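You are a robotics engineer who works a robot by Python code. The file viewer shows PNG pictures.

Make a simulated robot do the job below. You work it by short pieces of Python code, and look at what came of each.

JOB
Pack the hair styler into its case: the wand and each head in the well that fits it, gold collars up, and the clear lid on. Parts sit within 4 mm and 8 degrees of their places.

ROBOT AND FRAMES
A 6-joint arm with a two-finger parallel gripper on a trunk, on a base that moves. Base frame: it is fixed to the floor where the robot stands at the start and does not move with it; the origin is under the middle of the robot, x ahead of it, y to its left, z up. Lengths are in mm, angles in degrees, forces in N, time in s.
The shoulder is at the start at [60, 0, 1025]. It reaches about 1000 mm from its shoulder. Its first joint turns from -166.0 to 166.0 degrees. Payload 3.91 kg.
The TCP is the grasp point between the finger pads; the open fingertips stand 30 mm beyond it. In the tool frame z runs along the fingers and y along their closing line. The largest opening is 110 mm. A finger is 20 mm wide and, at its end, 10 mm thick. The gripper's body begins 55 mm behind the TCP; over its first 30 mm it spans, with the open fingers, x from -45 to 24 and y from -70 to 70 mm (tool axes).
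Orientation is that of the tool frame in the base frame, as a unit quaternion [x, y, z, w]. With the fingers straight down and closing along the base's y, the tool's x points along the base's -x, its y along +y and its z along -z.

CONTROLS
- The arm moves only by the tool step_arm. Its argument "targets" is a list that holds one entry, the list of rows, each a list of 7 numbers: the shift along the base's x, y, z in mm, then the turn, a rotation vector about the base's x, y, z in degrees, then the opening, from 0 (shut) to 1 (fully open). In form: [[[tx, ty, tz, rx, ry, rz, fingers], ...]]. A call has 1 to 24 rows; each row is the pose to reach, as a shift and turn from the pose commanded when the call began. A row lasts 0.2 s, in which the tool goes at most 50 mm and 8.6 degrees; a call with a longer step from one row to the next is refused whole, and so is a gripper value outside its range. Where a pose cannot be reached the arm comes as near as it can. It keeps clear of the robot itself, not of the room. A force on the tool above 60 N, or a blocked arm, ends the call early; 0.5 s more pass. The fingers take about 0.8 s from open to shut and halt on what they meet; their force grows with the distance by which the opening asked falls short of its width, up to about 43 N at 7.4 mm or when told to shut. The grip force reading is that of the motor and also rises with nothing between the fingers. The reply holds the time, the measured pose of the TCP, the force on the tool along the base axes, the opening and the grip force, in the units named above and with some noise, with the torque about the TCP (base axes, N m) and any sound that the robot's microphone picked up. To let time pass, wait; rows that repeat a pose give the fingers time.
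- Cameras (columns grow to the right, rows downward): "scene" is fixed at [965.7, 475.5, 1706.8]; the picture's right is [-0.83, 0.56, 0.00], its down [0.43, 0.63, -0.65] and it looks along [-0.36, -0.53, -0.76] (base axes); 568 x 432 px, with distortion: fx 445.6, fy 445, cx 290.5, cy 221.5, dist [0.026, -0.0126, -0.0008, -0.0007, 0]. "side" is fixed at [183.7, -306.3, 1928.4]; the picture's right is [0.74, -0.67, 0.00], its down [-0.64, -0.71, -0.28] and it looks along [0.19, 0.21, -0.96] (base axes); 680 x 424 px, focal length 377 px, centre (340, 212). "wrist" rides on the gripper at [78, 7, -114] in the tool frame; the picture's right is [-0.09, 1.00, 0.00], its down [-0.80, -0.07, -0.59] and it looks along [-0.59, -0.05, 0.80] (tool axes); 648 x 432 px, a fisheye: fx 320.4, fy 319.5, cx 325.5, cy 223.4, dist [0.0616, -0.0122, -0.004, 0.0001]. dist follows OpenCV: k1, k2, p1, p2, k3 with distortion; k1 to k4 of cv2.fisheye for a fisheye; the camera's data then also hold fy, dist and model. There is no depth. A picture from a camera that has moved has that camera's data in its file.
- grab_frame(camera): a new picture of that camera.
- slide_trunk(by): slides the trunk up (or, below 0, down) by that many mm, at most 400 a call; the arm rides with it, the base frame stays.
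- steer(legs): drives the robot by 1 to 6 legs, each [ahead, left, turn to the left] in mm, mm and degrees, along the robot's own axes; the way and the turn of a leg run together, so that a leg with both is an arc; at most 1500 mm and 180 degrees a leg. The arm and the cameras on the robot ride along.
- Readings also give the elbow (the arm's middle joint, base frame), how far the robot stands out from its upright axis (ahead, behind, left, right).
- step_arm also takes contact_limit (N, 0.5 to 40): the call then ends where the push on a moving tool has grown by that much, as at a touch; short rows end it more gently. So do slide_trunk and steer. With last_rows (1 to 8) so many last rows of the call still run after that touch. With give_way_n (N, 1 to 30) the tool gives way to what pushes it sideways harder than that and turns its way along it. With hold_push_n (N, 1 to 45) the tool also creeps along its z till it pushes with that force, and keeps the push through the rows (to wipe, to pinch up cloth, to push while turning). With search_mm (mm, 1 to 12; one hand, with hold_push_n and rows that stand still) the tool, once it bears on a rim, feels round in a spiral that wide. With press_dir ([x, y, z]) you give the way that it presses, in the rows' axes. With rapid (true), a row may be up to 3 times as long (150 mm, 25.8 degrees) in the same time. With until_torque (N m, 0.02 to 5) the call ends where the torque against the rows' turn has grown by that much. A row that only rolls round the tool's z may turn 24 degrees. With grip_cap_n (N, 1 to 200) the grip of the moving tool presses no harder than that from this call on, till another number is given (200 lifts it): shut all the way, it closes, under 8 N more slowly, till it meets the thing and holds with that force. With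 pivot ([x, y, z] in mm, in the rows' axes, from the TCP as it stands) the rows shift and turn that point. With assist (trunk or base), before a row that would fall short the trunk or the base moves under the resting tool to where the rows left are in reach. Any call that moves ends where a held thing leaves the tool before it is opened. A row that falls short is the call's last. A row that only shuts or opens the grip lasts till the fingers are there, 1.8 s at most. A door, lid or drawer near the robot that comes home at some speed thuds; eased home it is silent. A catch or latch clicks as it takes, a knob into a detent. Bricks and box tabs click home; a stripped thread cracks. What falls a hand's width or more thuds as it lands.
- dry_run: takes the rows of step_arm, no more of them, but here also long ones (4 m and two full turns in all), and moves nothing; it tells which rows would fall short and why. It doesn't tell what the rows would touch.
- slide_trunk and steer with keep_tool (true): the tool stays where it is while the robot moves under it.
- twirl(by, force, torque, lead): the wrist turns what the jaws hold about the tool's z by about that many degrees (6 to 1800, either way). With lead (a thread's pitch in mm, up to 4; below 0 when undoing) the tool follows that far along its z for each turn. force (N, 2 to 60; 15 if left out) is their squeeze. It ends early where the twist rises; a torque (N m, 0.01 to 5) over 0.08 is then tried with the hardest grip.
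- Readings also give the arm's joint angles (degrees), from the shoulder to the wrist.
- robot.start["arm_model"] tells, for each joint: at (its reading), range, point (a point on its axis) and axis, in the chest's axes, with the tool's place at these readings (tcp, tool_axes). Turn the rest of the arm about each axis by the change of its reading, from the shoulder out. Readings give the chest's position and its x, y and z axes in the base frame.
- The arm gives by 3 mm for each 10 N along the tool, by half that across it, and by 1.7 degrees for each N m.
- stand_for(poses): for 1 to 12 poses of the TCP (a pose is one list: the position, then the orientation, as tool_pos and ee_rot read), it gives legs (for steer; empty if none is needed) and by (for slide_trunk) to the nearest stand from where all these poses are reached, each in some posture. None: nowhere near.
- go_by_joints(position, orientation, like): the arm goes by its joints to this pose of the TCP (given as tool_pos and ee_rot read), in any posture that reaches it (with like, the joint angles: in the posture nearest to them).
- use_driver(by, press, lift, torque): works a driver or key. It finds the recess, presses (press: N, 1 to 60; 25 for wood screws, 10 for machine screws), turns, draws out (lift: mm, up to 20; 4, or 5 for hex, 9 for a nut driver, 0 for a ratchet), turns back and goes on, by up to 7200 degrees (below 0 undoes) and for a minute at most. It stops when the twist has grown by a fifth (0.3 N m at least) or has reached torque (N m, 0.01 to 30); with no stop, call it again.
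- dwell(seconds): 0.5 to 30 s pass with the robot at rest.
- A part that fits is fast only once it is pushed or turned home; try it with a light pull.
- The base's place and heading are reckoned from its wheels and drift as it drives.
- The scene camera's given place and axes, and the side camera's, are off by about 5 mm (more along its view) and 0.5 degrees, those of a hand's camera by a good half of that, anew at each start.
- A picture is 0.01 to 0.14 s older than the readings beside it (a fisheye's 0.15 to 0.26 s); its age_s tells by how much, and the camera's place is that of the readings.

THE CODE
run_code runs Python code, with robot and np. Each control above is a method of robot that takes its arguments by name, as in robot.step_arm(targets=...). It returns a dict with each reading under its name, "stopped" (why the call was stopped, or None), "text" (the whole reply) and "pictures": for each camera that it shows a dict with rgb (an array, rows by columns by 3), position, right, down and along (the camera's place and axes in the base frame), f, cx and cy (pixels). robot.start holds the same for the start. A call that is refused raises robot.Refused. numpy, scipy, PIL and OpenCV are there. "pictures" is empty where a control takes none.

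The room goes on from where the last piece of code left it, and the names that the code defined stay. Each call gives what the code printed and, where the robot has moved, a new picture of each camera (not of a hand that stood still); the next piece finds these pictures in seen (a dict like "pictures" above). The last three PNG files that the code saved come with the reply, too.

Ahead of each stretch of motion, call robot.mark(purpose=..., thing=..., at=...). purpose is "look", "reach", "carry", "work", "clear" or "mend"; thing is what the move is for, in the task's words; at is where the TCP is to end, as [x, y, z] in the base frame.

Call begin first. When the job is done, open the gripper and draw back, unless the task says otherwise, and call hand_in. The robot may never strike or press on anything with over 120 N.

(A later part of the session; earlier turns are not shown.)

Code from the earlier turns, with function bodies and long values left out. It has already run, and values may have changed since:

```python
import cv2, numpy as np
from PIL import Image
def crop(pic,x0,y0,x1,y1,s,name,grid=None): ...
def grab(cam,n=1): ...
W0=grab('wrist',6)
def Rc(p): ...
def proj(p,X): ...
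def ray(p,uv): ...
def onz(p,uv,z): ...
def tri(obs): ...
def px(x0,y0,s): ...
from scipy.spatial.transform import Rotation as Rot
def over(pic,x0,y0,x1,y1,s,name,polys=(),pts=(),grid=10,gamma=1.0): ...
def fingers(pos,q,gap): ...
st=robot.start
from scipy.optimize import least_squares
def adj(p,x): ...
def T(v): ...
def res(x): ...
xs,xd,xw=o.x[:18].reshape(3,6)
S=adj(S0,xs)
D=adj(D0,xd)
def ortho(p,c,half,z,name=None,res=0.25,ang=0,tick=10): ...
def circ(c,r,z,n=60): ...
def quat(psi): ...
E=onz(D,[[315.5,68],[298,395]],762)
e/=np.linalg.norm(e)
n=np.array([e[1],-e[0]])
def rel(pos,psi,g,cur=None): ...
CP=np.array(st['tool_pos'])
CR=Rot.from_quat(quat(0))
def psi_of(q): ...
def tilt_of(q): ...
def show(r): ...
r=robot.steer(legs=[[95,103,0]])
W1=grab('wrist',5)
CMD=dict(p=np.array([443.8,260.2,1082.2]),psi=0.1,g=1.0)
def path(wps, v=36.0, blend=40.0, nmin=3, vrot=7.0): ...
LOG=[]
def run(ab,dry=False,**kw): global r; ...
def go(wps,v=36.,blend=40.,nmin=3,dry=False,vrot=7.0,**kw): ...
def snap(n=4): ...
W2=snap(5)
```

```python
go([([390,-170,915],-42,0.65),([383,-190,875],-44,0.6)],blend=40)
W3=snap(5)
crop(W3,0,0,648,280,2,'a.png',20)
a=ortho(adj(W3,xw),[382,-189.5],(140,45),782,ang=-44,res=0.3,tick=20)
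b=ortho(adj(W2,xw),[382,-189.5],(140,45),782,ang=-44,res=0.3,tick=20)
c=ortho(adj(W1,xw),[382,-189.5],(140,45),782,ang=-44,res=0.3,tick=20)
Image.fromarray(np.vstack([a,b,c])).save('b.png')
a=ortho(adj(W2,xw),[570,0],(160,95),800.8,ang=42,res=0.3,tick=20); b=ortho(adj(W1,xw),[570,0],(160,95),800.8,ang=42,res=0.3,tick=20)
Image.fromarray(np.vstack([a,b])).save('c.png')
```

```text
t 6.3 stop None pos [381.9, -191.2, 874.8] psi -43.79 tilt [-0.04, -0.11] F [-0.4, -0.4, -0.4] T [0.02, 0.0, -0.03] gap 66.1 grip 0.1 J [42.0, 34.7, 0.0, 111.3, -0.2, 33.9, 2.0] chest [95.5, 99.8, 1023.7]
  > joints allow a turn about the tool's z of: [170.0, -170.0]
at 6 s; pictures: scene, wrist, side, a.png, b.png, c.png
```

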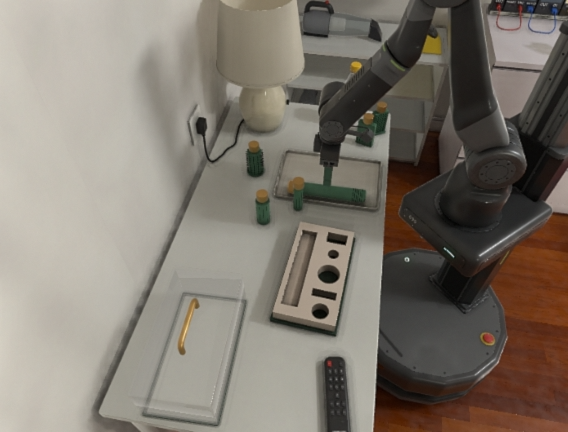

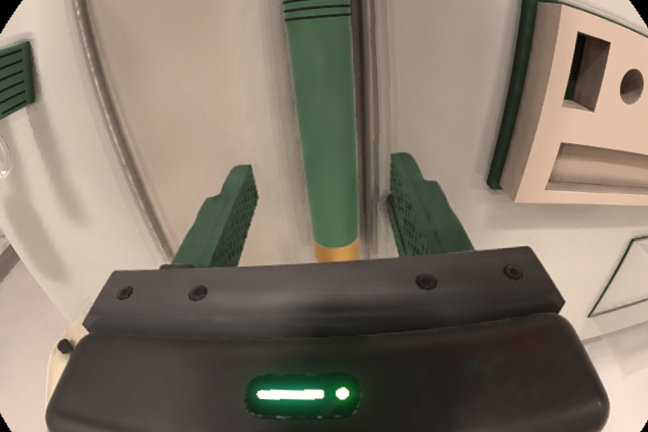

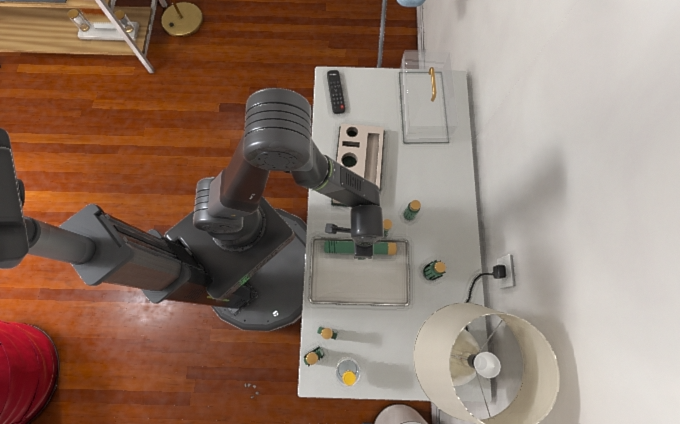

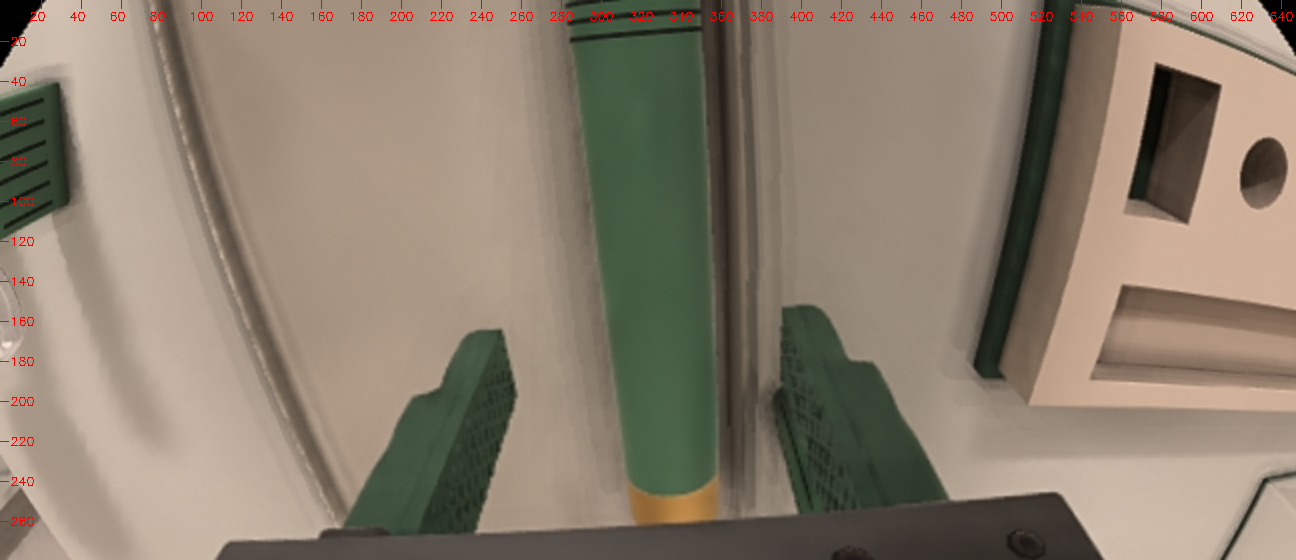

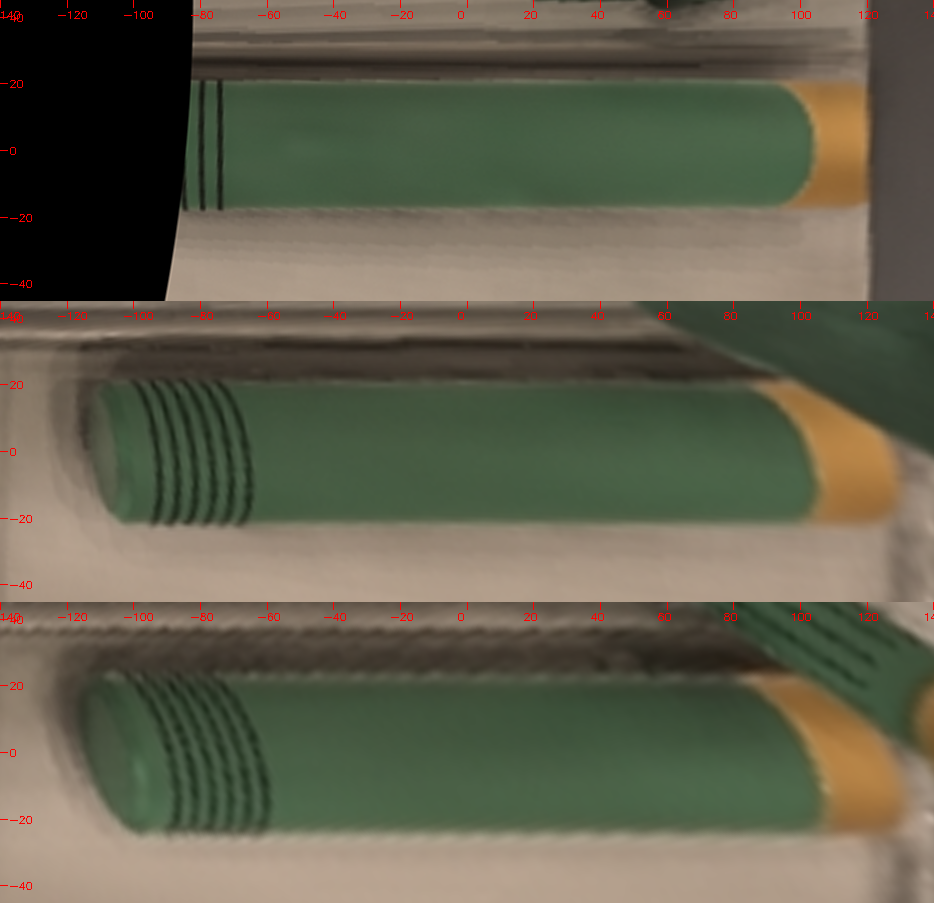

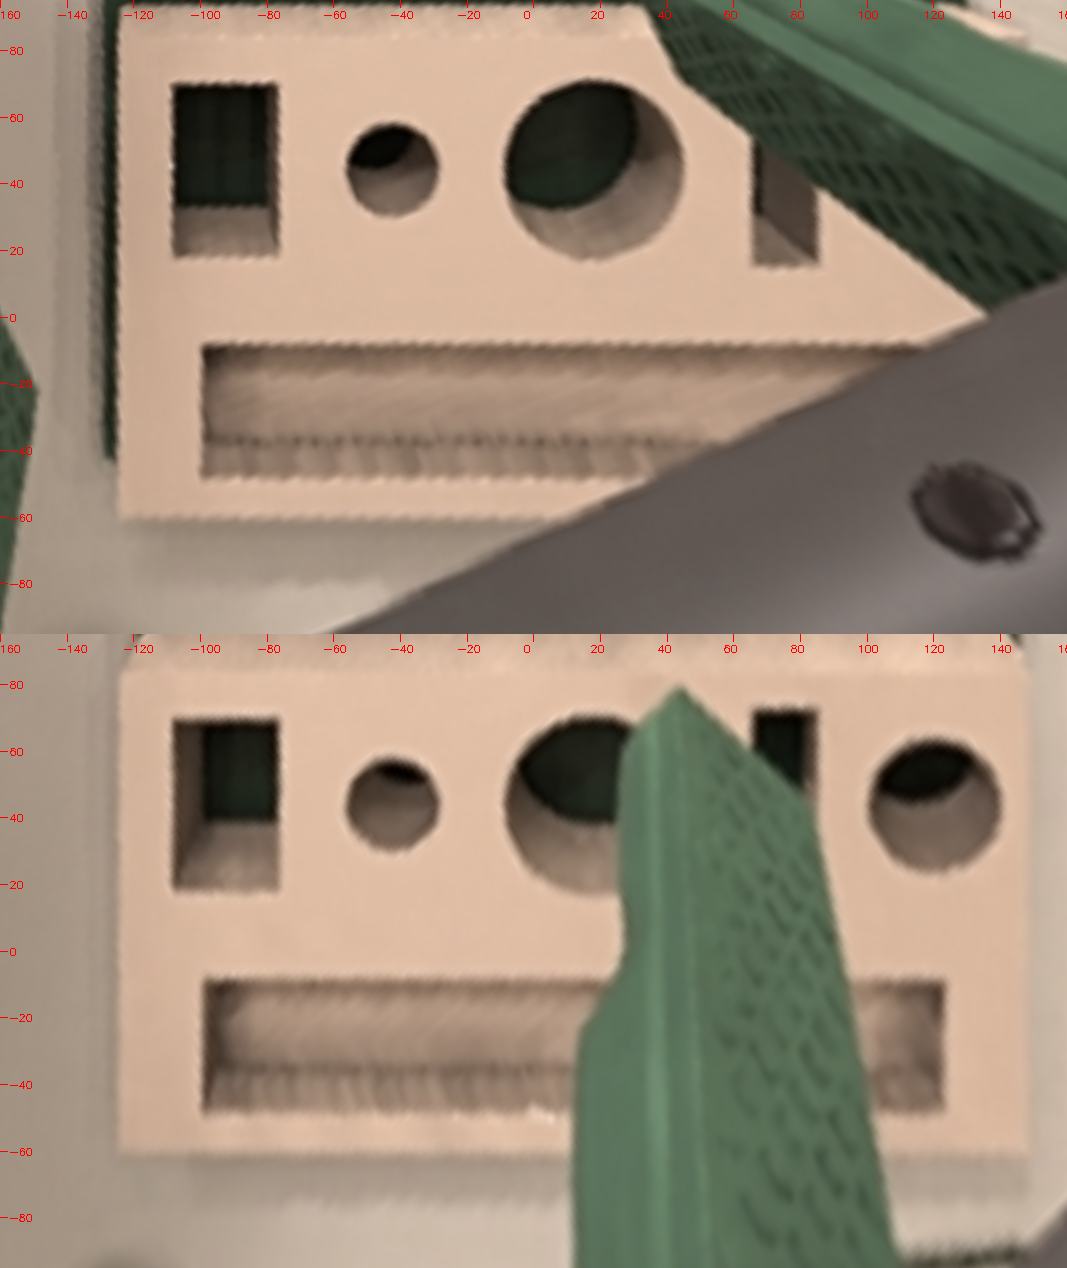

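```python
from scipy.ndimage import map_coordinates, gaussian_filter1d
def samp(im,uv): return np.stack([map_coordinates(im[...,c].astype(np.float32),[uv[...,1],uv[...,0]],order=1,mode='nearest') for c in range(3)],-1)
def edges(p,X,Xout,w=3.0,fn=None,thr=6):
    # X model points, Xout points just outside; returns subpixel edge points, ok, colours in/out
    uv=proj(p,X); no=proj(p,Xout)-uv; no/=np.linalg.norm(no,axis=1)[:,None]
    t=np.arange(-w-2,w+2.01,0.25); Q=uv[:,None]+t[None,:,None]*no[:,None]
    col=samp(p['rgb'],Q)
    if fn is None: g=np.linalg.norm(gaussian_filter1d(col,2.5,axis=1,order=1),axis=2)*4
    else: g=gaussian_filter1d(fn(col),2.5,axis=1,order=1)*4
    g2=g.copy(); g2[:,abs(t)>w]=-1e9; k=g2.argmax(1); ii=np.arange(len(k))
    a,b,c=g[ii,k-1],g[ii,k],g[ii,k+1]; off=np.clip(0.5*(a-c)/np.minimum(a-2*b+c,-1e-6),-1,1)
    e=uv+(t[k]+0.25*off)[:,None]*no; H,Wd=p['rgb'].shape[:2]
    ok=(b>thr)&(abs(t[k])<w-0.1)&(uv[:,0]>5)&(uv[:,0]<Wd-5)&(uv[:,1]>5)&(uv[:,1]<H-5)
    if p.get('model')=='fisheye': ok&=(uv[:,1]<272-(uv[:,0]-110)*0.06-4)&(np.hypot(uv[:,0]-325,uv[:,1]-223)<355)
    return e,ok,samp(p['rgb'],e-2*no),samp(p['rgb'],e+2*no),no
# case model, in case axes (u along row, v toward robot); dims: list
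CM0=dict(x=570.,y=0.,a=42.,z=800.8,v=44.,ru=-92.3,rw=32.,rl=51.5,su=-42.,sd=27.5,lu=18.3,ld=53.5,fu=75.6,fw=20.,fl=57.,mu=120.5,md=39.5,tu=12.,tv=-28.,tl=222.5,tw=39.5)
CK=list(CM0); CM=dict(CM0)
def c2w(m,uv,z=None):
    uv=np.atleast_2d(uv); a=np.radians(m['a']); R=np.array([[np.cos(a),np.sin(a)],[-np.sin(a),np.cos(a)]])
    return np.c_[uv[:,:2]@R+[m['x'],m['y']],np.full(len(uv),m['z'] if z is None else z)]
def case_pts(m):
    P=[];N=[];I=[]
    def rect(k,cu,cv,w,l):
        n1=int(CM0[k[0]]/2.5); n2=int(CM0[k[1]]/2.5); n1=min(n1,30)
        for sg in(-1,1):
            for t in np.linspace(-1,1,n1)*(w/2-3): P.append([cu+t,cv+sg*l/2]);N.append([0,sg]);I.append(k[0][0])
            for t in np.linspace(-1,1,n2)*(l/2-3): P.append([cu+sg*w/2,cv+t]);N.append([sg,0]);I.append(k[0][0])
    def cir(k,cu,cv,dm):
        for t in np.linspace(0,2*np.pi,int(CM0[k]*1.2),endpoint=False): n=[np.cos(t),np.sin(t)];P.append([cu+dm/2*n[0],cv+dm/2*n[1]]);N.append(n);I.append(k[0])
    rect(('rw','rl'),m['ru'],m['v'],m['rw'],m['rl']); rect(('fw','fl'),m['fu'],m['v'],m['fw'],m['fl']); rect(('tl','tw'),m['tu'],m['tv'],m['tl'],m['tw'])
    cir('sd',m['su'],m['v'],m['sd']);cir('ld',m['lu'],m['v'],m['ld']);cir('md',m['mu'],m['v'],m['md'])
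    P=np.array(P);N=np.array(N,float); return c2w(m,P),c2w(m,P+N*0.5),np.array(I)
def beige(c): return (c[:,0]>110)&(c[:,0]>c[:,1]*1.05)&(c[:,0]<c[:,1]*1.3)&(c[:,2]>c[:,0]*0.62)
def case_obs(p,skip='',w=3.0):
    X,Xo,I=case_pts(CM); e,ok,ci,co,no=edges(p,X,Xo,w,fn=lambda c:c[...,0],thr=5)
    ok&=beige(co)&np.array([i not in skip for i in I])
    green=(ci[:,1]>ci[:,0]*1.1)&(ci[:,1]>62); ok&=~green
    # true normal in image
    T_=np.cross(Xo-X,[0,0,1.]); tt=proj(p,X+T_)-proj(p,X); nn=np.c_[-tt[:,1],tt[:,0]]; nn/=np.linalg.norm(nn,axis=1)[:,None]
    return dict(i=np.where(ok)[0],e=e[ok],n=nn[ok])
PICS={'W1':[W1,''],'W2':[W2,''],'W3':[W3,'']}; DX={}
def wc(k): return adj(adj(PICS[k][0],xw),DX.get(k,np.zeros(6)))
FREE=[k for k in CK if k not in('ru','v')]
# fingertip symmetry: mid point of the two inner front corners lies on tool (10,0,30)
def toolcam(x):
    p=dict(W0); p['position']=np.array([78.,7,-114]); R=np.array([[-0.087,0.9962,0],[-0.8006,-0.0700,-0.5951],[-0.5928,-0.0518,0.8036]]); p['right'],p['down'],p['along']=R; return adj(p,x)
def bundle(extra=None,verbose=True):
    global xw
    ks=list(PICS); ob={k:case_obs(wc(k),PICS[k][1]) for k in ks}
    def f(x):
        m=dict(CM); m.update(zip(FREE,x[6:6+len(FREE)])); X,_,_=case_pts(m); dx=x[6+len(FREE):].reshape(-1,6)
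        r=[x[:6]/[3,3,3,.3,.3,.3],(dx/[.35,.35,.35,.08,.08,.08]).ravel(),(x[6:6+len(FREE)]-[CM0[k] for k in FREE])/5]
        for j,k in enumerate(ks):
            p=adj(adj(PICS[k][0],x[:6]),dx[j]); o=ob[k]
            q=((proj(p,X[o['i']])-o['e'])*o['n']).sum(1)/0.7; r.append(np.sign(q)*np.sqrt(2*(np.sqrt(1+q*q)-1)))
        if extra: r.append(extra(x[:6]))
        return np.concatenate(r)
    x0=np.r_[xw,[CM[k] for k in FREE],np.concatenate([DX.get(k,np.zeros(6)) for k in ks])]
    o=least_squares(f,x0); x=o.x; xw=x[:6]; CM.update(zip(FREE,x[6:6+len(FREE)]))
    for j,k in enumerate(ks): DX[k]=x[6+len(FREE)+6*j:][:6]
    if verbose:
        sd=np.sqrt(np.diag(np.linalg.inv(o.jac.T@o.jac)))
        print('cost',o.cost,{k:len(ob[k]['i']) for k in ks}); print('xw',np.round(xw,2).tolist(),np.round(sd[:6],2).tolist()); print({k:round(float(v),2) for k,v in CM.items()},sd[6:10])
        for k in ks: print(k,np.round(DX[k],2).tolist())
    return ob
bundle(verbose=False); ob=bundle()
crop(W3,220,140,440,220,6,'a.png',10); crop(W2,180,140,460,220,5,'b.png',10)
```

```text
cost 22.13491620590327 {'W1': 275, 'W2': 250, 'W3': 141}
xw [0.93, 0.43, 1.36, 0.12, -0.02, 0.01] [1.98, 2.39, 2.33, 0.13, 0.14, 0.17]
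{'x': 567.81, 'y': -0.53, 'a': 41.93, 'z': 803.05, 'v': 44.0, 'ru': -92.3, 'rw': 31.68, 'rl': 51.48, 'su': -42.57, 'sd': 27.69, 'lu': 17.42, 'ld': 53.46, 'fu': 74.23, 'fw': 19.62, 'fl': 57.33, 'mu': 119.16, 'md': 39.39, 'tu': 11.14, 'tv': -27.54, 'tl': 221.24, 'tw': 39.84} [2.6 2.5 0.2 2.7]
W1 [-0.02, -0.05, 0.01, -0.02, 0.0, 0.03]
W2 [0.08, 0.12, -0.07, 0.04, -0.04, -0.0]
W3 [-0.05, -0.06, 0.08, -0.01, 0.03, -0.03]
at 6 s; pictures: a.png, b.png
```

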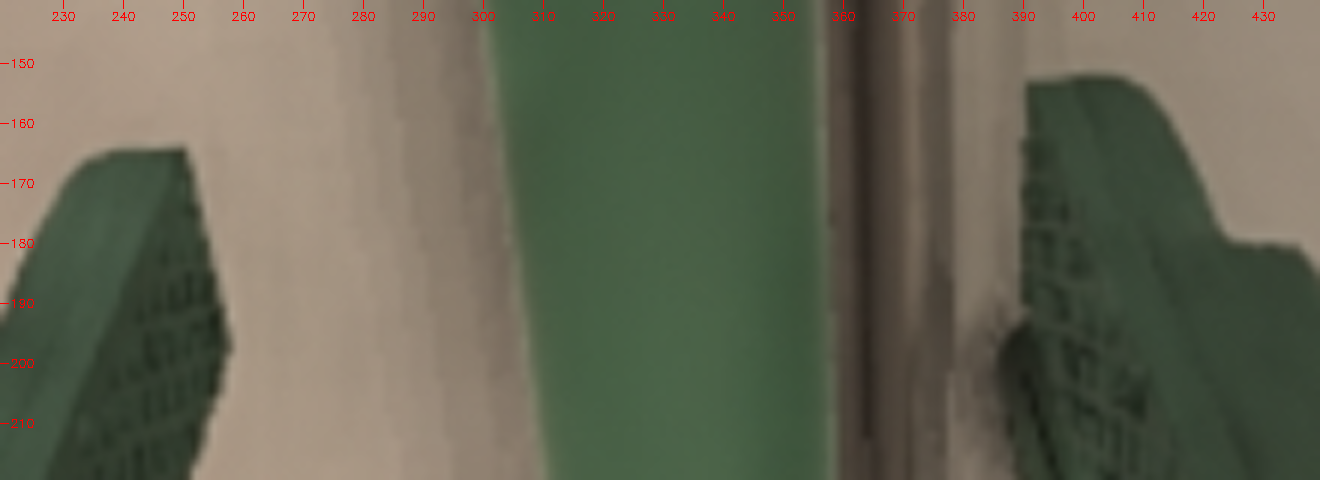

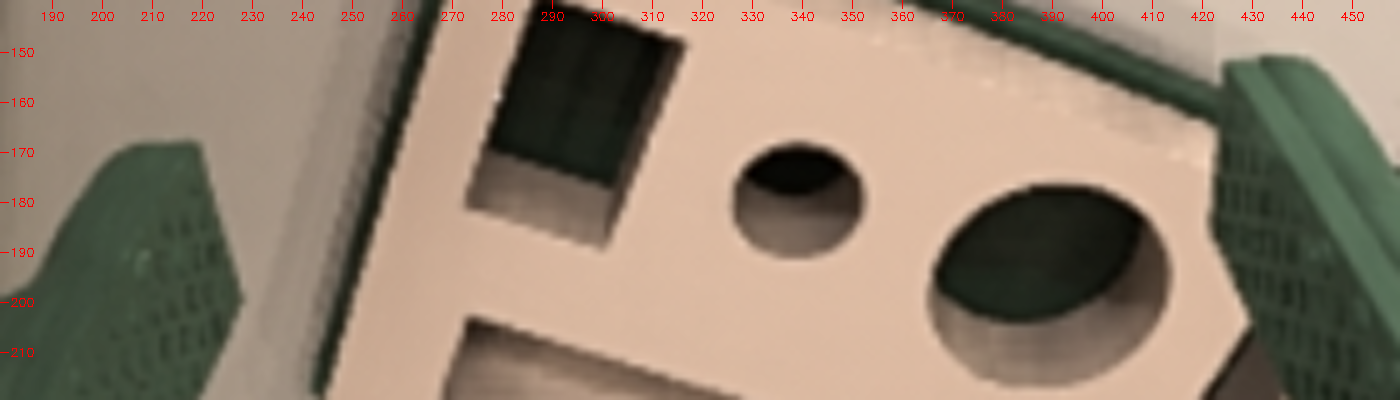

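```python
FT=[(66,1,-1,(250.7,164.2)),(66,-1,-1,(258.2,197.3)),(66,1,1,(390.5,153.2)),(99,1,-1,(219.5,167.9)),(99,-1,-1,(228.3,199.3)),(99,1,1,(424.3,151.9)),(99,-1,1,(421.5,185.1)),(110,1,-1,(209.2,168.5)),(110,-1,-1,(217.5,199.8)),(110,1,1,(435.5,151.2))]
def ftres(x,g):
    p=toolcam(x); X=np.array([[sx*g[0],sy*(gap/2+g[1]),g[2]] for gap,sx,sy,uv in FT]); return np.r_[((proj(p,X)-np.array([f[3] for f in FT]))/0.7).ravel(),(g[0]-10)/0.5,g[1]/3,(g[2]-30)/0.7]
o=least_squares(lambda x:np.r_[ftres(x[:6],x[6:]),x[:6]/[3,3,3,.3,.3,.3]],np.r_[xw,10,1,30]); print(np.round(o.x,2).tolist(),o.cost,o.fun[:20].reshape(-1,2)*0.7)
def ftx(x):
    return least_squares(lambda g:ftres(x,g),[10,1,30.],xtol=1e-12,ftol=1e-12).fun
GF=o.x[6:]
ob=bundle(lambda x:ftres(x,GF))
```

```text
[1.46, 1.09, 4.76, 0.04, -0.11, 0.12, 9.5, 1.27, 29.83] 4.997565008768885 [[-0.2  0. ]
 [-0.3 -0.5]
 [ 0.5  0. ]
 [-0.3 -0.3]
 [-0.1  0. ]
 [-0.1 -0.2]
 [ 0.   0.2]
 [-0.1  0.3]
 [ 1.1  0.4]
 [-0.5  0. ]]
cost 30.329304619532913 {'W1': 275, 'W2': 250, 'W3': 142}
xw [1.76, 0.91, 4.73, 0.1, -0.0, 0.08] [0.28, 0.36, 0.38, 0.12, 0.09, 0.08]
{'x': 570.47, 'y': -1.2, 'a': 41.99, 'z': 799.62, 'v': 44.0, 'ru': -92.3, 'rw': 31.8, 'rl': 51.66, 'su': -42.4, 'sd': 27.79, 'lu': 17.76, 'ld': 53.61, 'fu': 74.73, 'fw': 19.69, 'fl': 57.52, 'mu': 119.8, 'md': 39.5, 'tu': 11.41, 'tv': -27.83, 'tl': 221.9, 'tw': 40.0} [0.6 0.5 0.1 0.7]
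W1 [-0.05, -0.09, 0.0, -0.03, 0.02, 0.02]
W2 [0.08, 0.08, -0.14, 0.03, -0.04, -0.01]
W3 [0.02, -0.02, 0.12, -0.0, 0.03, -0.03]
at 6 s; pictures: none, as the robot has not moved
```

```python
def cyl_sil(p,A,dirn,rad,ts):
    dirn=np.array(dirn,float); v=p['position']-A; v=v-dirn*(v@dirn); dd=np.linalg.norm(v); v/=dd; s_=np.cross(dirn,v); c=rad/dd; sn=np.sqrt(1-c*c)
    X=[];Xo=[]
    for sg in(-1,1):
        n=c*v+sg*sn*s_
        for t in ts: X.append(A+dirn*t+n*rad); Xo.append(A+dirn*t+n*(rad+.5))
    return np.array(X),np.array(Xo)
def ring(A,dirn,rad,angs,ref,out=1):
    dirn=np.array(dirn,float); v=np.array(ref,float); v=v-dirn*(v@dirn); v/=np.linalg.norm(v); s_=np.cross(dirn,v); a=np.radians(angs)
    X=A+rad*(np.cos(a)[:,None]*v+np.sin(a)[:,None]*s_); return X,X+dirn*0.5*out
grn=lambda c:(c[...,0]-c[...,1])
def wand_pts(p,x):
    a=np.radians(x[3]); dirn=np.array([np.cos(a),np.sin(a),0]); A=np.array(x[:3])
    X,Xo=cyl_sil(p,A,dirn,x[4],np.linspace(-60,70,25))
    X2,Xo2=ring(A+dirn*86,dirn,x[4],np.linspace(-60,60,15),p['position']-A)
    return np.vstack([X,X2]),np.vstack([Xo,Xo2])
xwand=np.array([383.5,-189.5,781,-44,18.3])
for it in range(3):
    obs=[]
    for k in('W1','W2','W3'):
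        p=wc(k); X,Xo=wand_pts(p,xwand); e,ok,ci,co,no=edges(p,X,Xo,5 if it==0 else 3,fn=grn,thr=2.5); obs.append((p,e,ok,no))
    f=lambda x:np.concatenate([((proj(p,wand_pts(p,x)[0])-e)*no).sum(1)[ok] for p,e,ok,no in obs])
    o=least_squares(f,xwand,loss='soft_l1',f_scale=0.4); xwand=o.x
print(np.round(xwand,2).tolist(),np.std(o.fun),len(o.fun))
a=np.radians(xwand[3]); dirn=np.array([np.cos(a),np.sin(a),0]); A=xwand[:3]
pl=lambda p:[ring(A+dirn*t,dirn,xwand[4]-dr,np.linspace(-180,180,40),p['position']-A)[0] for t,dr in((-108.5,2),(86,0),(108.5,2))]
over(wc('W2'),100,40,200,130,9,'a.png',pl(wc('W2')));over(wc('W1'),10,110,70,170,12,'b.png',pl(wc('W1')));over(wc('W2'),110,205,180,255,12,'c.png',pl(wc('W2')))
```

```text
[383.03, -189.4, 783.17, -44.06, 18.44] 0.3350978801217804 195
at 6 s; pictures: a.png, b.png, c.png
```

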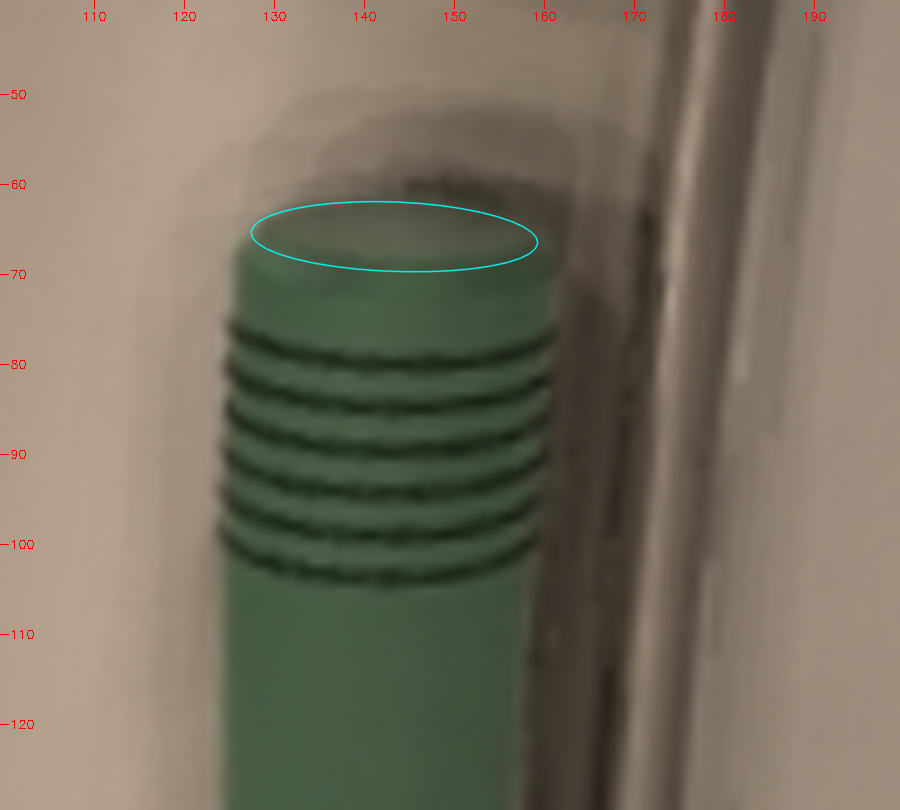

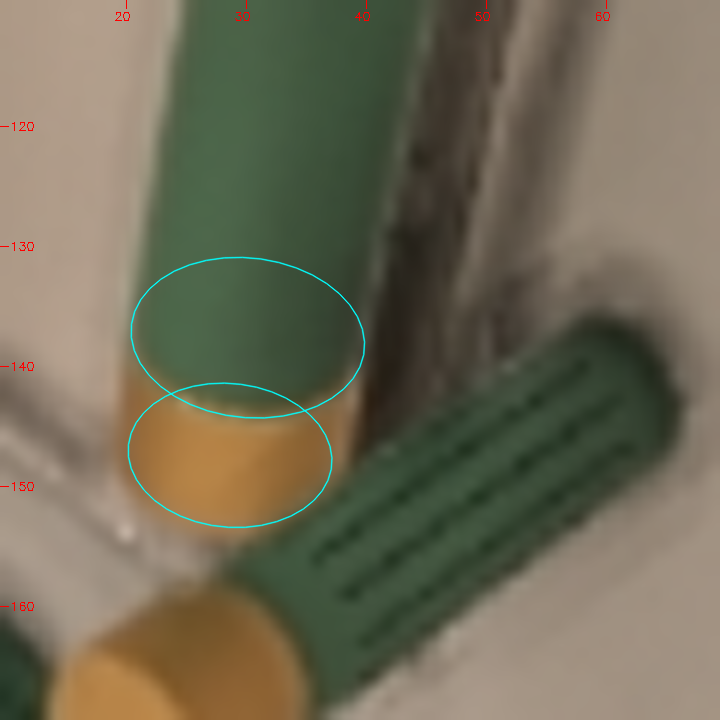

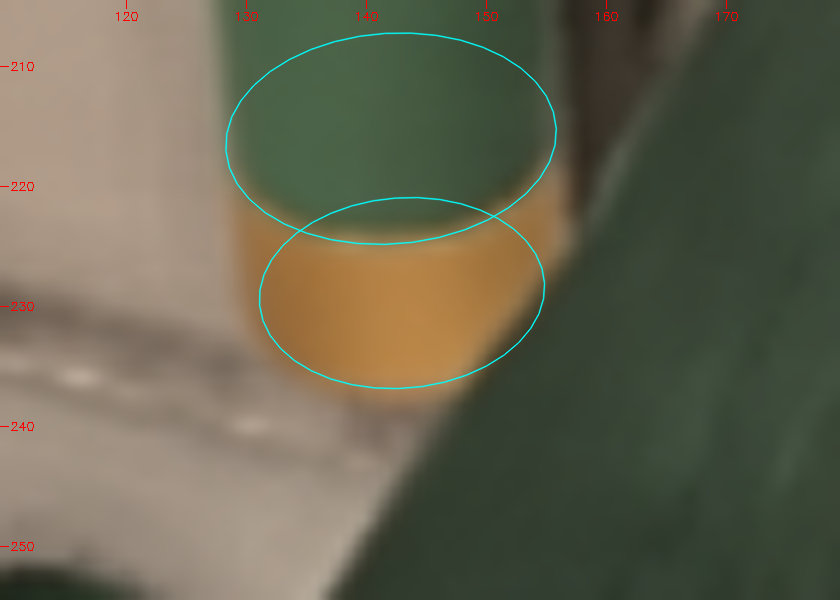

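```python
ims=[ortho(wc(k),A+np.r_[np.array([-dirn[1],dirn[0]])*30,0],(50,20),776,ang=xwand[3],res=0.12,tick=5) for k in('W3','W2','W1')]
ims.append(ortho(D,A+np.r_[np.array([-dirn[1],dirn[0]])*30,0],(50,20),776,ang=xwand[3],res=0.12,tick=5))
Image.fromarray(np.vstack(ims)).save('a.png')
crop(W3,0,0,200,270,4,'b.png',10)
crop(W2,20,0,200,120,6,'c.png',10)
```

```text
at 6 s; pictures: a.png, b.png, c.png
```

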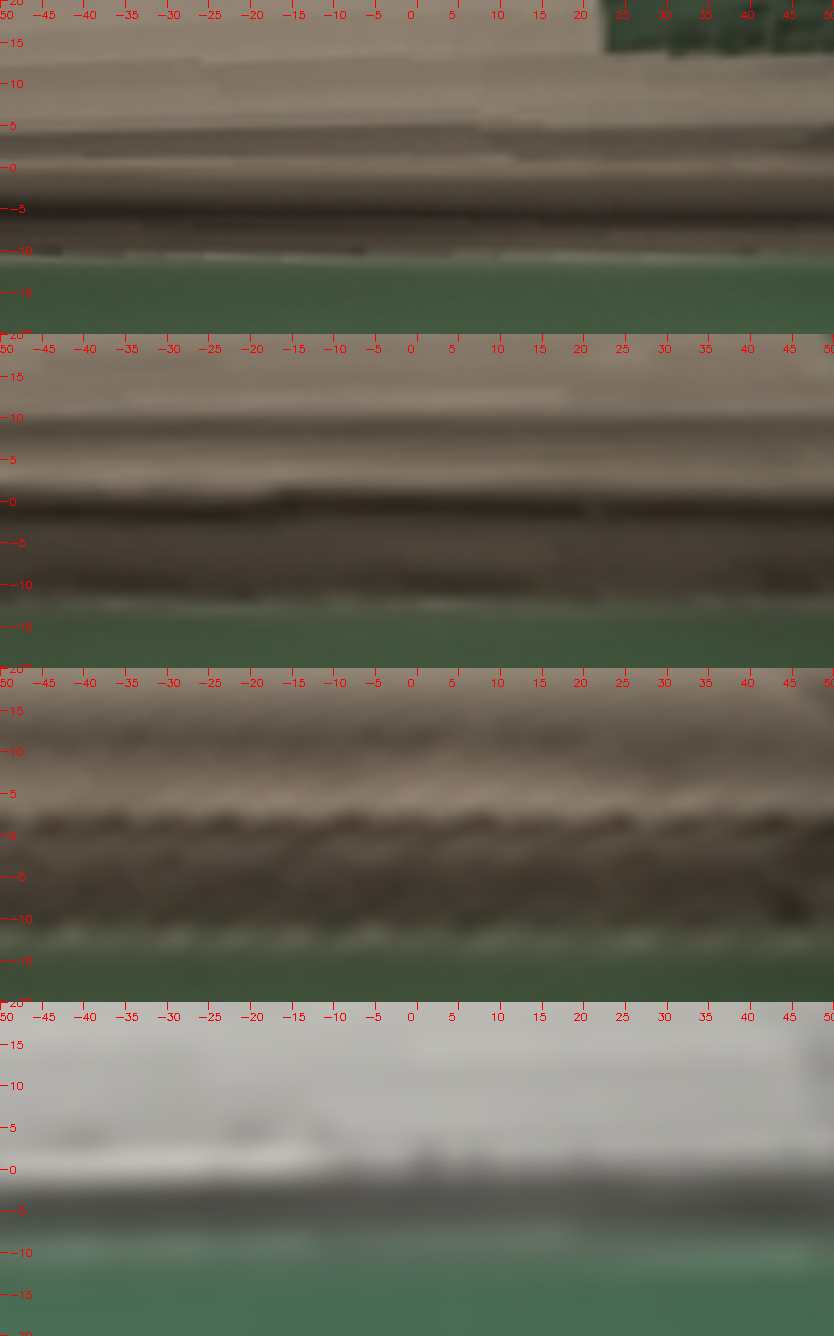

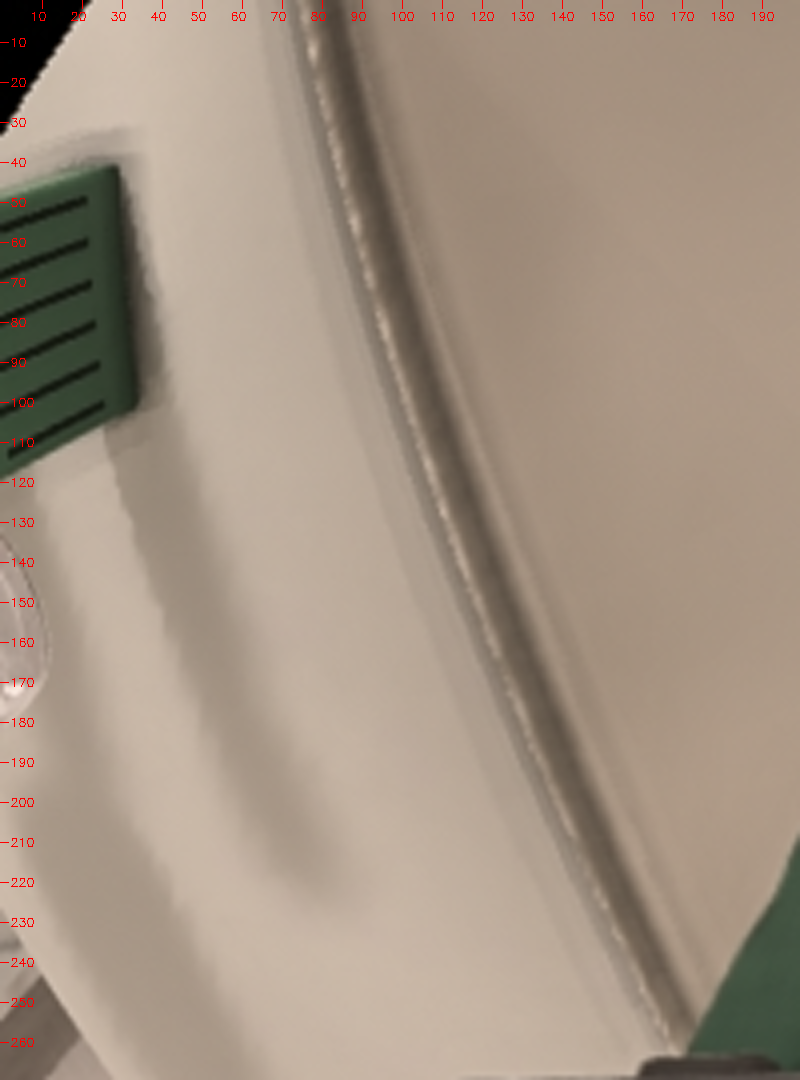

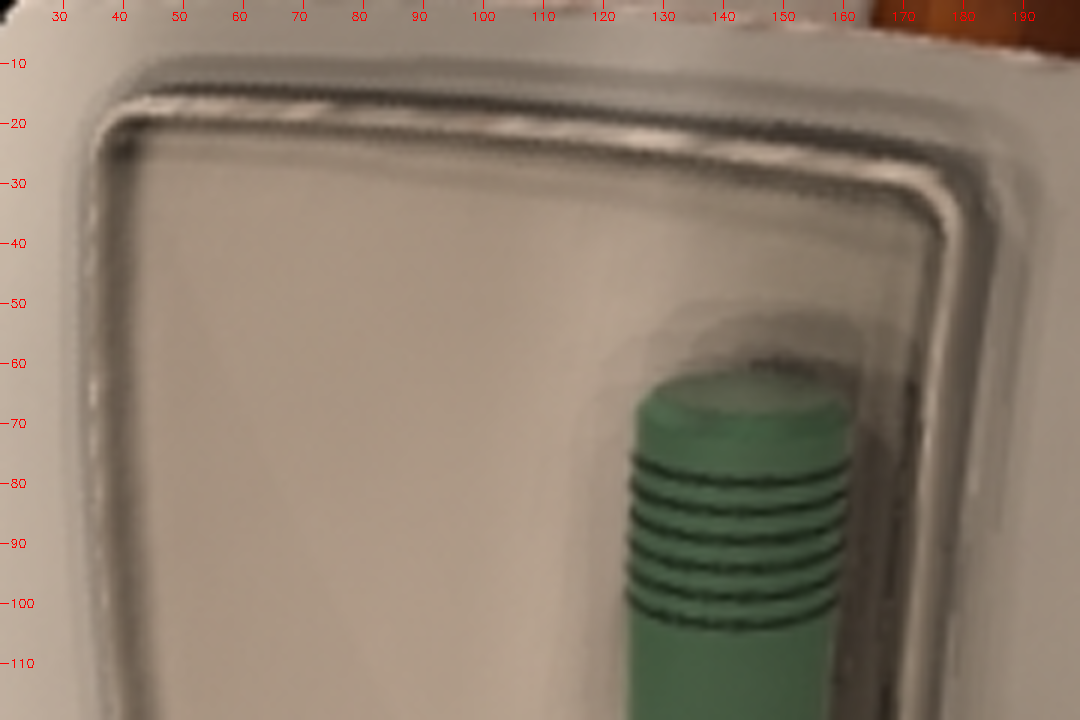

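```python
RCT=Rc(toolcam(np.zeros(6)))
def tool(p):
    R=Rc(p).T@RCT; return p['position']-R@np.array([78,7,-114.]),R
def tinfo(p):
    t,R=tool(p); return t,np.degrees(np.arctan2(-R[0,1],R[1,1])),np.degrees(R[:2,2])
for p in(W1,W2,W3):
    t,a,tl=tinfo(p); print(t,round(a,2),np.round(tl,2).tolist(),t-p['read']['tool_pos'],round(psi_of(p['read']['ee_rot']),2))
t,a,tl=tinfo(W3); OFF=t-CMD['p']; OA=a-CMD['psi']; print(OFF,OA)
tg=np.array([383.0,-189.4,807.2])
robot.mark(purpose='reach',thing='wand',at=tg.tolist())
go([(tg-OFF+[0,0,30],-44.06-OA,0.5),(tg-OFF,-44.06-OA,0.47)],v=22,blend=15)
W4=snap(3); print(tinfo(W4))
```

```text
[ 443.   260.5 1081.9] 0.03 [-0.03, -0.08] [ 0.  -0.3 -0.1] 0.0
[423.   28.7 983.5] -22.01 [0.2, -0.06] [ 0.2 -1.4 -0.2] -21.9
[ 381.5 -191.8  875. ] -43.68 [-0.11, -0.08] [-0.4 -0.6  0.2] -43.79
[-1.5 -1.8  0. ] 0.3226362164893928
t 8.4 stop None pos [383.6, -188.1, 807.5] psi -44.16 tilt [0.06, -0.15] F [-0.6, -0.9, 0.3] T [-0.01, -0.02, 0.01] gap 51.5 grip 0.0 J [41.6, 45.1, 0.0, 112.3, 0.0, 22.4, 2.6] chest [95.6, 99.7, 1023.6]
  > joints allow a turn about the tool's z of: [170.0, -170.0]
(array([ 383.9, -188.5,  807.8]), np.float64(-44.27019415154727), array([ 0., -0.]))
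at 8 s; pictures: scene, wrist, side
```

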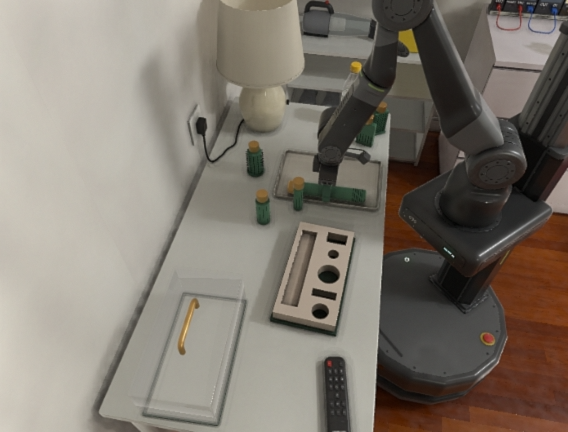

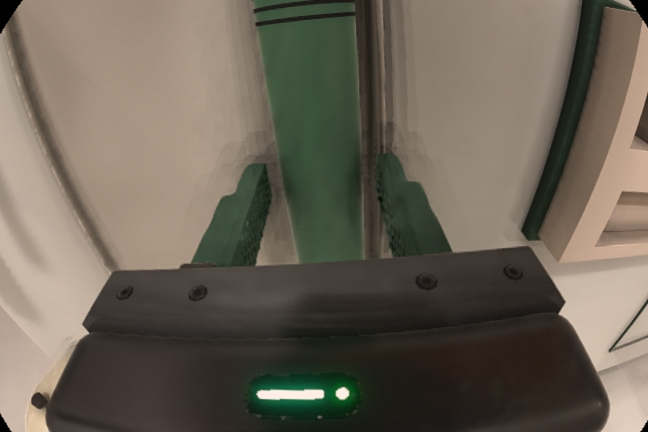

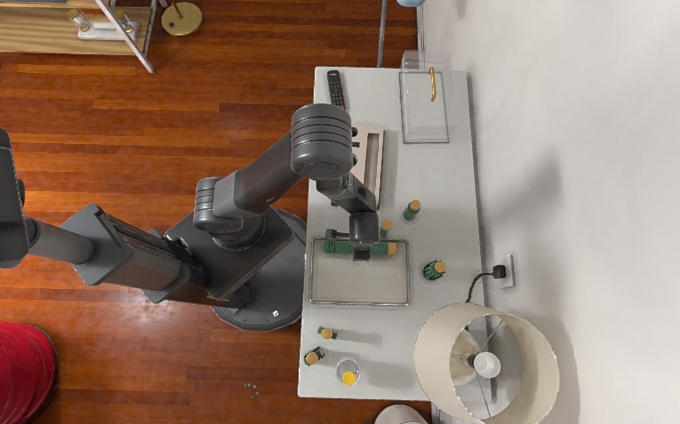

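```python
def intool(p):
    q=dict(toolcam(xw)); q['rgb']=p['rgb']; return q
def wand_tool(p,x0=(0,24,0,0),rad=18.44):
    p=intool(p)
    def pts(x):
        dirn=np.array([-1,np.radians(x[2]),np.radians(x[3])]); dirn/=np.linalg.norm(dirn)
        return cyl_sil(p,np.array([0,x[0],x[1]]),dirn,rad,np.linspace(-75,-18,20))
    x=np.array(x0,float)
    for it in range(3):
        X,Xo=pts(x); e,ok,ci,co,no=edges(p,X,Xo,6 if it==0 else 3,fn=grn,thr=2)
        o=least_squares(lambda x:((proj(p,pts(x)[0])-e)*no).sum(1)[ok],x,loss='soft_l1',f_scale=0.4); x=o.x
    # ring position along the axis
    dirn=np.array([-1,np.radians(x[2]),np.radians(x[3])]); dirn/=np.linalg.norm(dirn); ts=np.arange(-84,-60,0.1)
    L=np.array([0,x[0],x[1]-rad])+ts[:,None]*dirn; g=gaussian_filter1d(samp(p['rgb'],proj(p,L))[:,1],3)
    from scipy.signal import find_peaks
    return np.round(x,2).tolist(),round(np.std(o.fun),2),ts[find_peaks(-g,prominence=10)[0]]
print('y,z,yaw,pitch',wand_tool(W4))
p=wc('W2'); ts=np.arange(-104,-60,0.1); g=gaussian_filter1d(samp(p['rgb'],proj(p,A+[0,0,18.44]+ts[:,None]*dirn))[:,1],3)
from scipy.signal import find_peaks
print(ts[find_peaks(-g,prominence=10)[0]])
```

```text
y,z,yaw,pitch ([0.49, 22.32, -0.05, 1.37], np.float64(0.3), array([-78.9, -74.1]))
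[-98.5 -93.5 -88.4 -83.3 -78.6 -73.5]
at 8 s; pictures: none, as the robot has not moved
```

```python
def grip(g,n=1,**kw): return run(np.array([np.r_[CMD['p'],CMD['psi'],g]]*n),**kw)
grip(0)
W5=snap(2); print(wand_tool(W5))
TR=c2w(CM,[CM['tu'],CM['tv']])[0]; print(TR)
robot.mark(purpose='carry',thing='wand',at=[TR[0],TR[1],831])
if 33<r['finger_gap']<39:
    p0=CMD['p'].copy()
    go([(p0+[0,0,135],CMD['psi'],0),([TR[0]-25,TR[1]-8,945],36,0),([TR[0]+0.5,TR[1]+0.5,872],42,0)],v=32,blend=[30,45])
    W6=snap(5); print(wand_tool(W6),tinfo(W6))
```

```text
t 9.6 stop None pos [384.3, -188.3, 807.6] psi -44.56 tilt [0.19, 0.17] F [-0.2, 0.6, 1.0] T [0.01, -0.03, 0.01] gap 36.9 grip 43.0 J [41.7, 45.0, 0.0, 112.0, 0.4, 22.9, 2.7] chest [95.7, 99.7, 1023.6]
  > mean force: [0.41, 0.27, 0.23]
  > joints allow a turn about the tool's z of: [170.0, -170.0]
([0.09, 23.41, 0.27, 1.44], np.float64(0.35), array([-78.6, -73.7]))
[597.6 -14.3 799.6]
t 14.0 stop None pos [597.6, -13.9, 871.3] psi 42.20 tilt [-0.04, 0.11] F [0.4, 0.8, -3.7] T [-0.01, -0.03, 0.01] gap 36.9 grip 43.2 J [6.5, 41.7, 0.0, 96.5, 0.2, 41.7, -48.7] chest [95.5, 100.2, 1024.0]
  > joints allow a turn about the tool's z of: [220.0, -120.0]
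([0.23, 21.61, 0.41, 0.15], np.float64(0.14), array([-78.6, -73.6])) (array([598.1, -14.6, 872.4]), np.float64(42.123253115496894), array([0. , 0.1]))
at 14 s; pictures: scene, wrist, side
```

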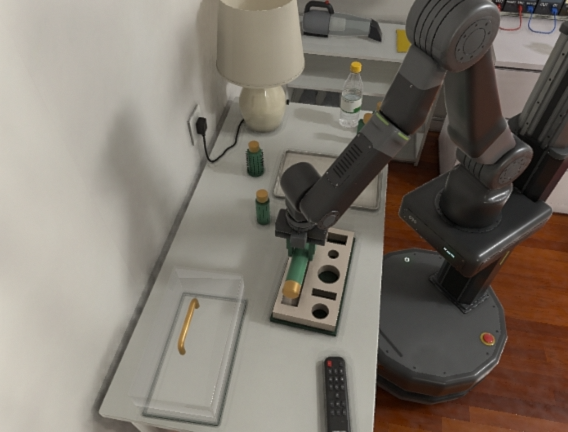

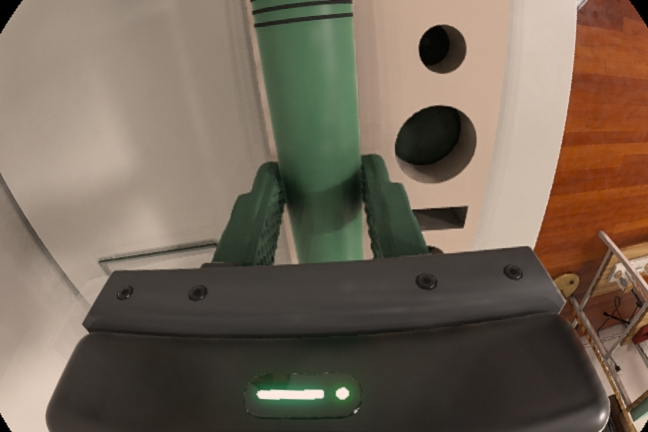

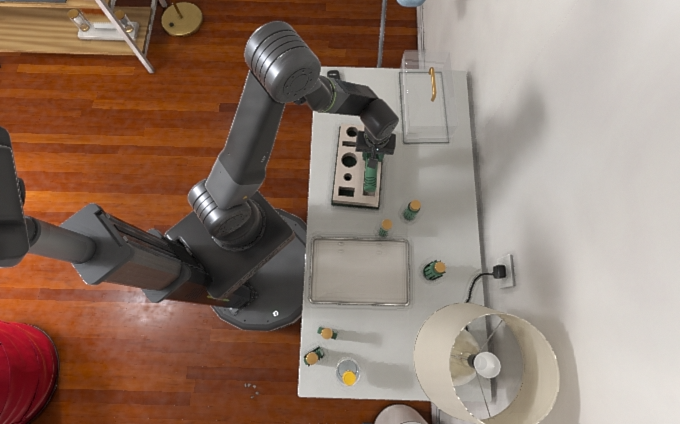

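```python
PICS['W6']=[W6,'tfm']
ob=bundle(lambda x:ftres(x,GF),verbose=False); ob=bundle(lambda x:ftres(x,GF))
def truetool(p):
    # tool pose implied by a (corrected) camera
    q=toolcam(xw); R=Rc(p).T@Rc(q); return p['position']-R@q['position'],R
def w2c(X):
    a=np.radians(CM['a']); d=np.atleast_2d(X)[:,:2]-[CM['x'],CM['y']]; return np.c_[d@[np.cos(a),np.sin(a)],d@[-np.sin(a),np.cos(a)]]
t,R=truetool(wc('W6')); print(t,np.degrees(np.arctan2(-R[0,1],R[1,1])),w2c(t)-[CM['tu'],CM['tv']],CMD)
X,_,I=case_pts(CM)
over(wc('W6'),200,0,520,270,4,'a.png',pts=X[::2])
print(wand_tool(W6))
```

```text
cost 36.47626209995513 {'W1': 275, 'W2': 250, 'W3': 141, 'W6': 96}
xw [1.85, 0.56, 4.73, 0.24, 0.03, 0.03] [0.26, 0.31, 0.36, 0.1, 0.08, 0.08]
{'x': 571.16, 'y': -1.65, 'a': 41.89, 'z': 799.65, 'v': 44.0, 'ru': -92.3, 'rw': 31.82, 'rl': 51.72, 'su': -42.33, 'sd': 27.99, 'lu': 17.96, 'ld': 54.01, 'fu': 74.97, 'fw': 19.66, 'fl': 57.62, 'mu': 120.02, 'md': 39.58, 'tu': 11.64, 'tv': -27.98, 'tl': 222.13, 'tw': 40.12} [0.3 0.3 0.1 0.6]
W1 [-0.04, -0.02, -0.03, -0.01, 0.02, 0.04]
W2 [0.1, 0.17, -0.18, 0.06, -0.05, -0.01]
W3 [0.03, 0.18, 0.06, 0.01, 0.02, -0.09]
W6 [0.17, -0.27, 0.18, -0.04, -0.01, 0.02]
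[597.9 -14.6 872.1] 42.140378687183905 [[-0.4  0.5]] {'p': array([598.1, -13.8, 872. ]), 'psi': np.float64(42.0), 'g': np.float64(0.0)}
([0.25, 21.66, 0.35, 0.04], np.float64(0.14), array([-78.6, -73.6]))
at 14 s; pictures: a.png
```

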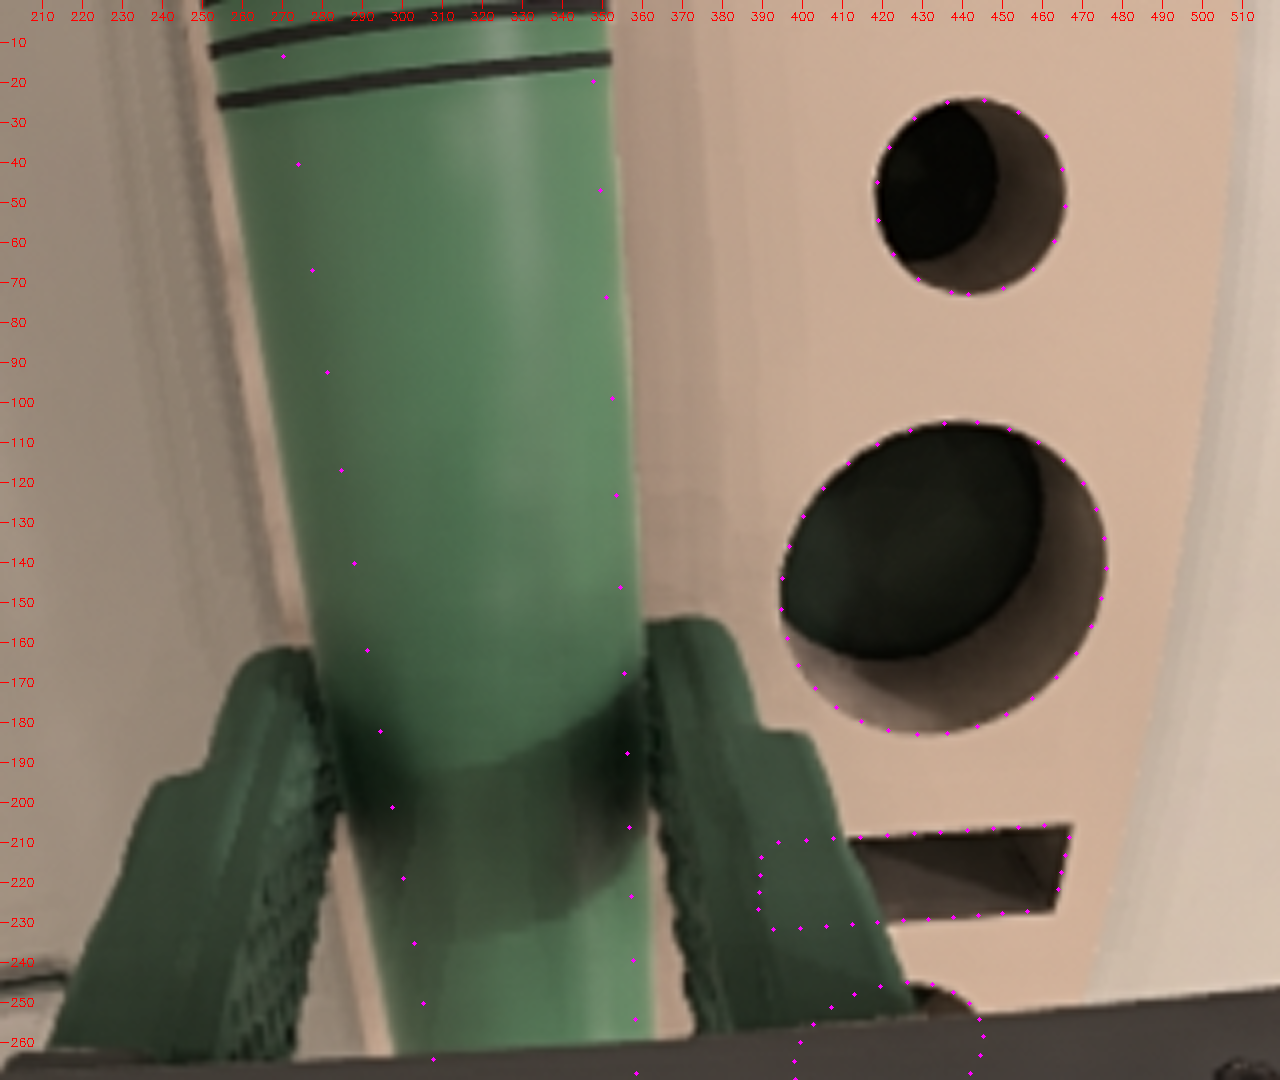

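```python
def cvec(du,dv,dz=0):
    a=np.radians(CM['a']); return np.array([du*np.cos(a)-dv*np.sin(a),du*np.sin(a)+dv*np.cos(a),dz])
p0=CMD['p']+cvec(0.5,-0.75)
go([([p0[0],p0[1],855],41.45,0),([p0[0],p0[1],842],41.45,0)],v=15)
go([([p0[0],p0[1],828.5],41.45,0)],v=3,contact_limit=4)
W7=snap(3); print(tinfo(W7),wand_tool(W7))
```

```text
t 15.3 stop None pos [598.3, -14.7, 842.0] psi 41.58 tilt [-0.04, 0.11] F [0.2, 0.2, -4.5] T [0.03, 0.0, 0.02] gap 36.9 grip 42.8 J [6.7, 45.4, 0.0, 96.8, 0.2, 37.8, -48.3] chest [95.6, 100.2, 1024.0]
  > joints allow a turn about the tool's z of: [220.0, -120.0]
t 16.9 stop None pos [598.1, -14.3, 831.0] psi 41.58 tilt [0.0, 0.0] F [-1.2, 0.4, -0.8] T [-0.07, -0.02, 0.02] gap 36.9 grip 42.8 J [6.6, 46.9, 0.0, 96.9, 0.1, 36.2, -48.1] chest [95.5, 100.1, 1024.1]
  > joints allow a turn about the tool's z of: [220.0, -120.0]
(array([598.4, -15. , 830. ]), np.float64(41.480643416580925), array([-0., -0.])) ([0.22, 23.03, 0.25, 1.5], np.float64(0.32), array([-78.6, -73.7]))
at 17 s; pictures: scene, wrist, side
```

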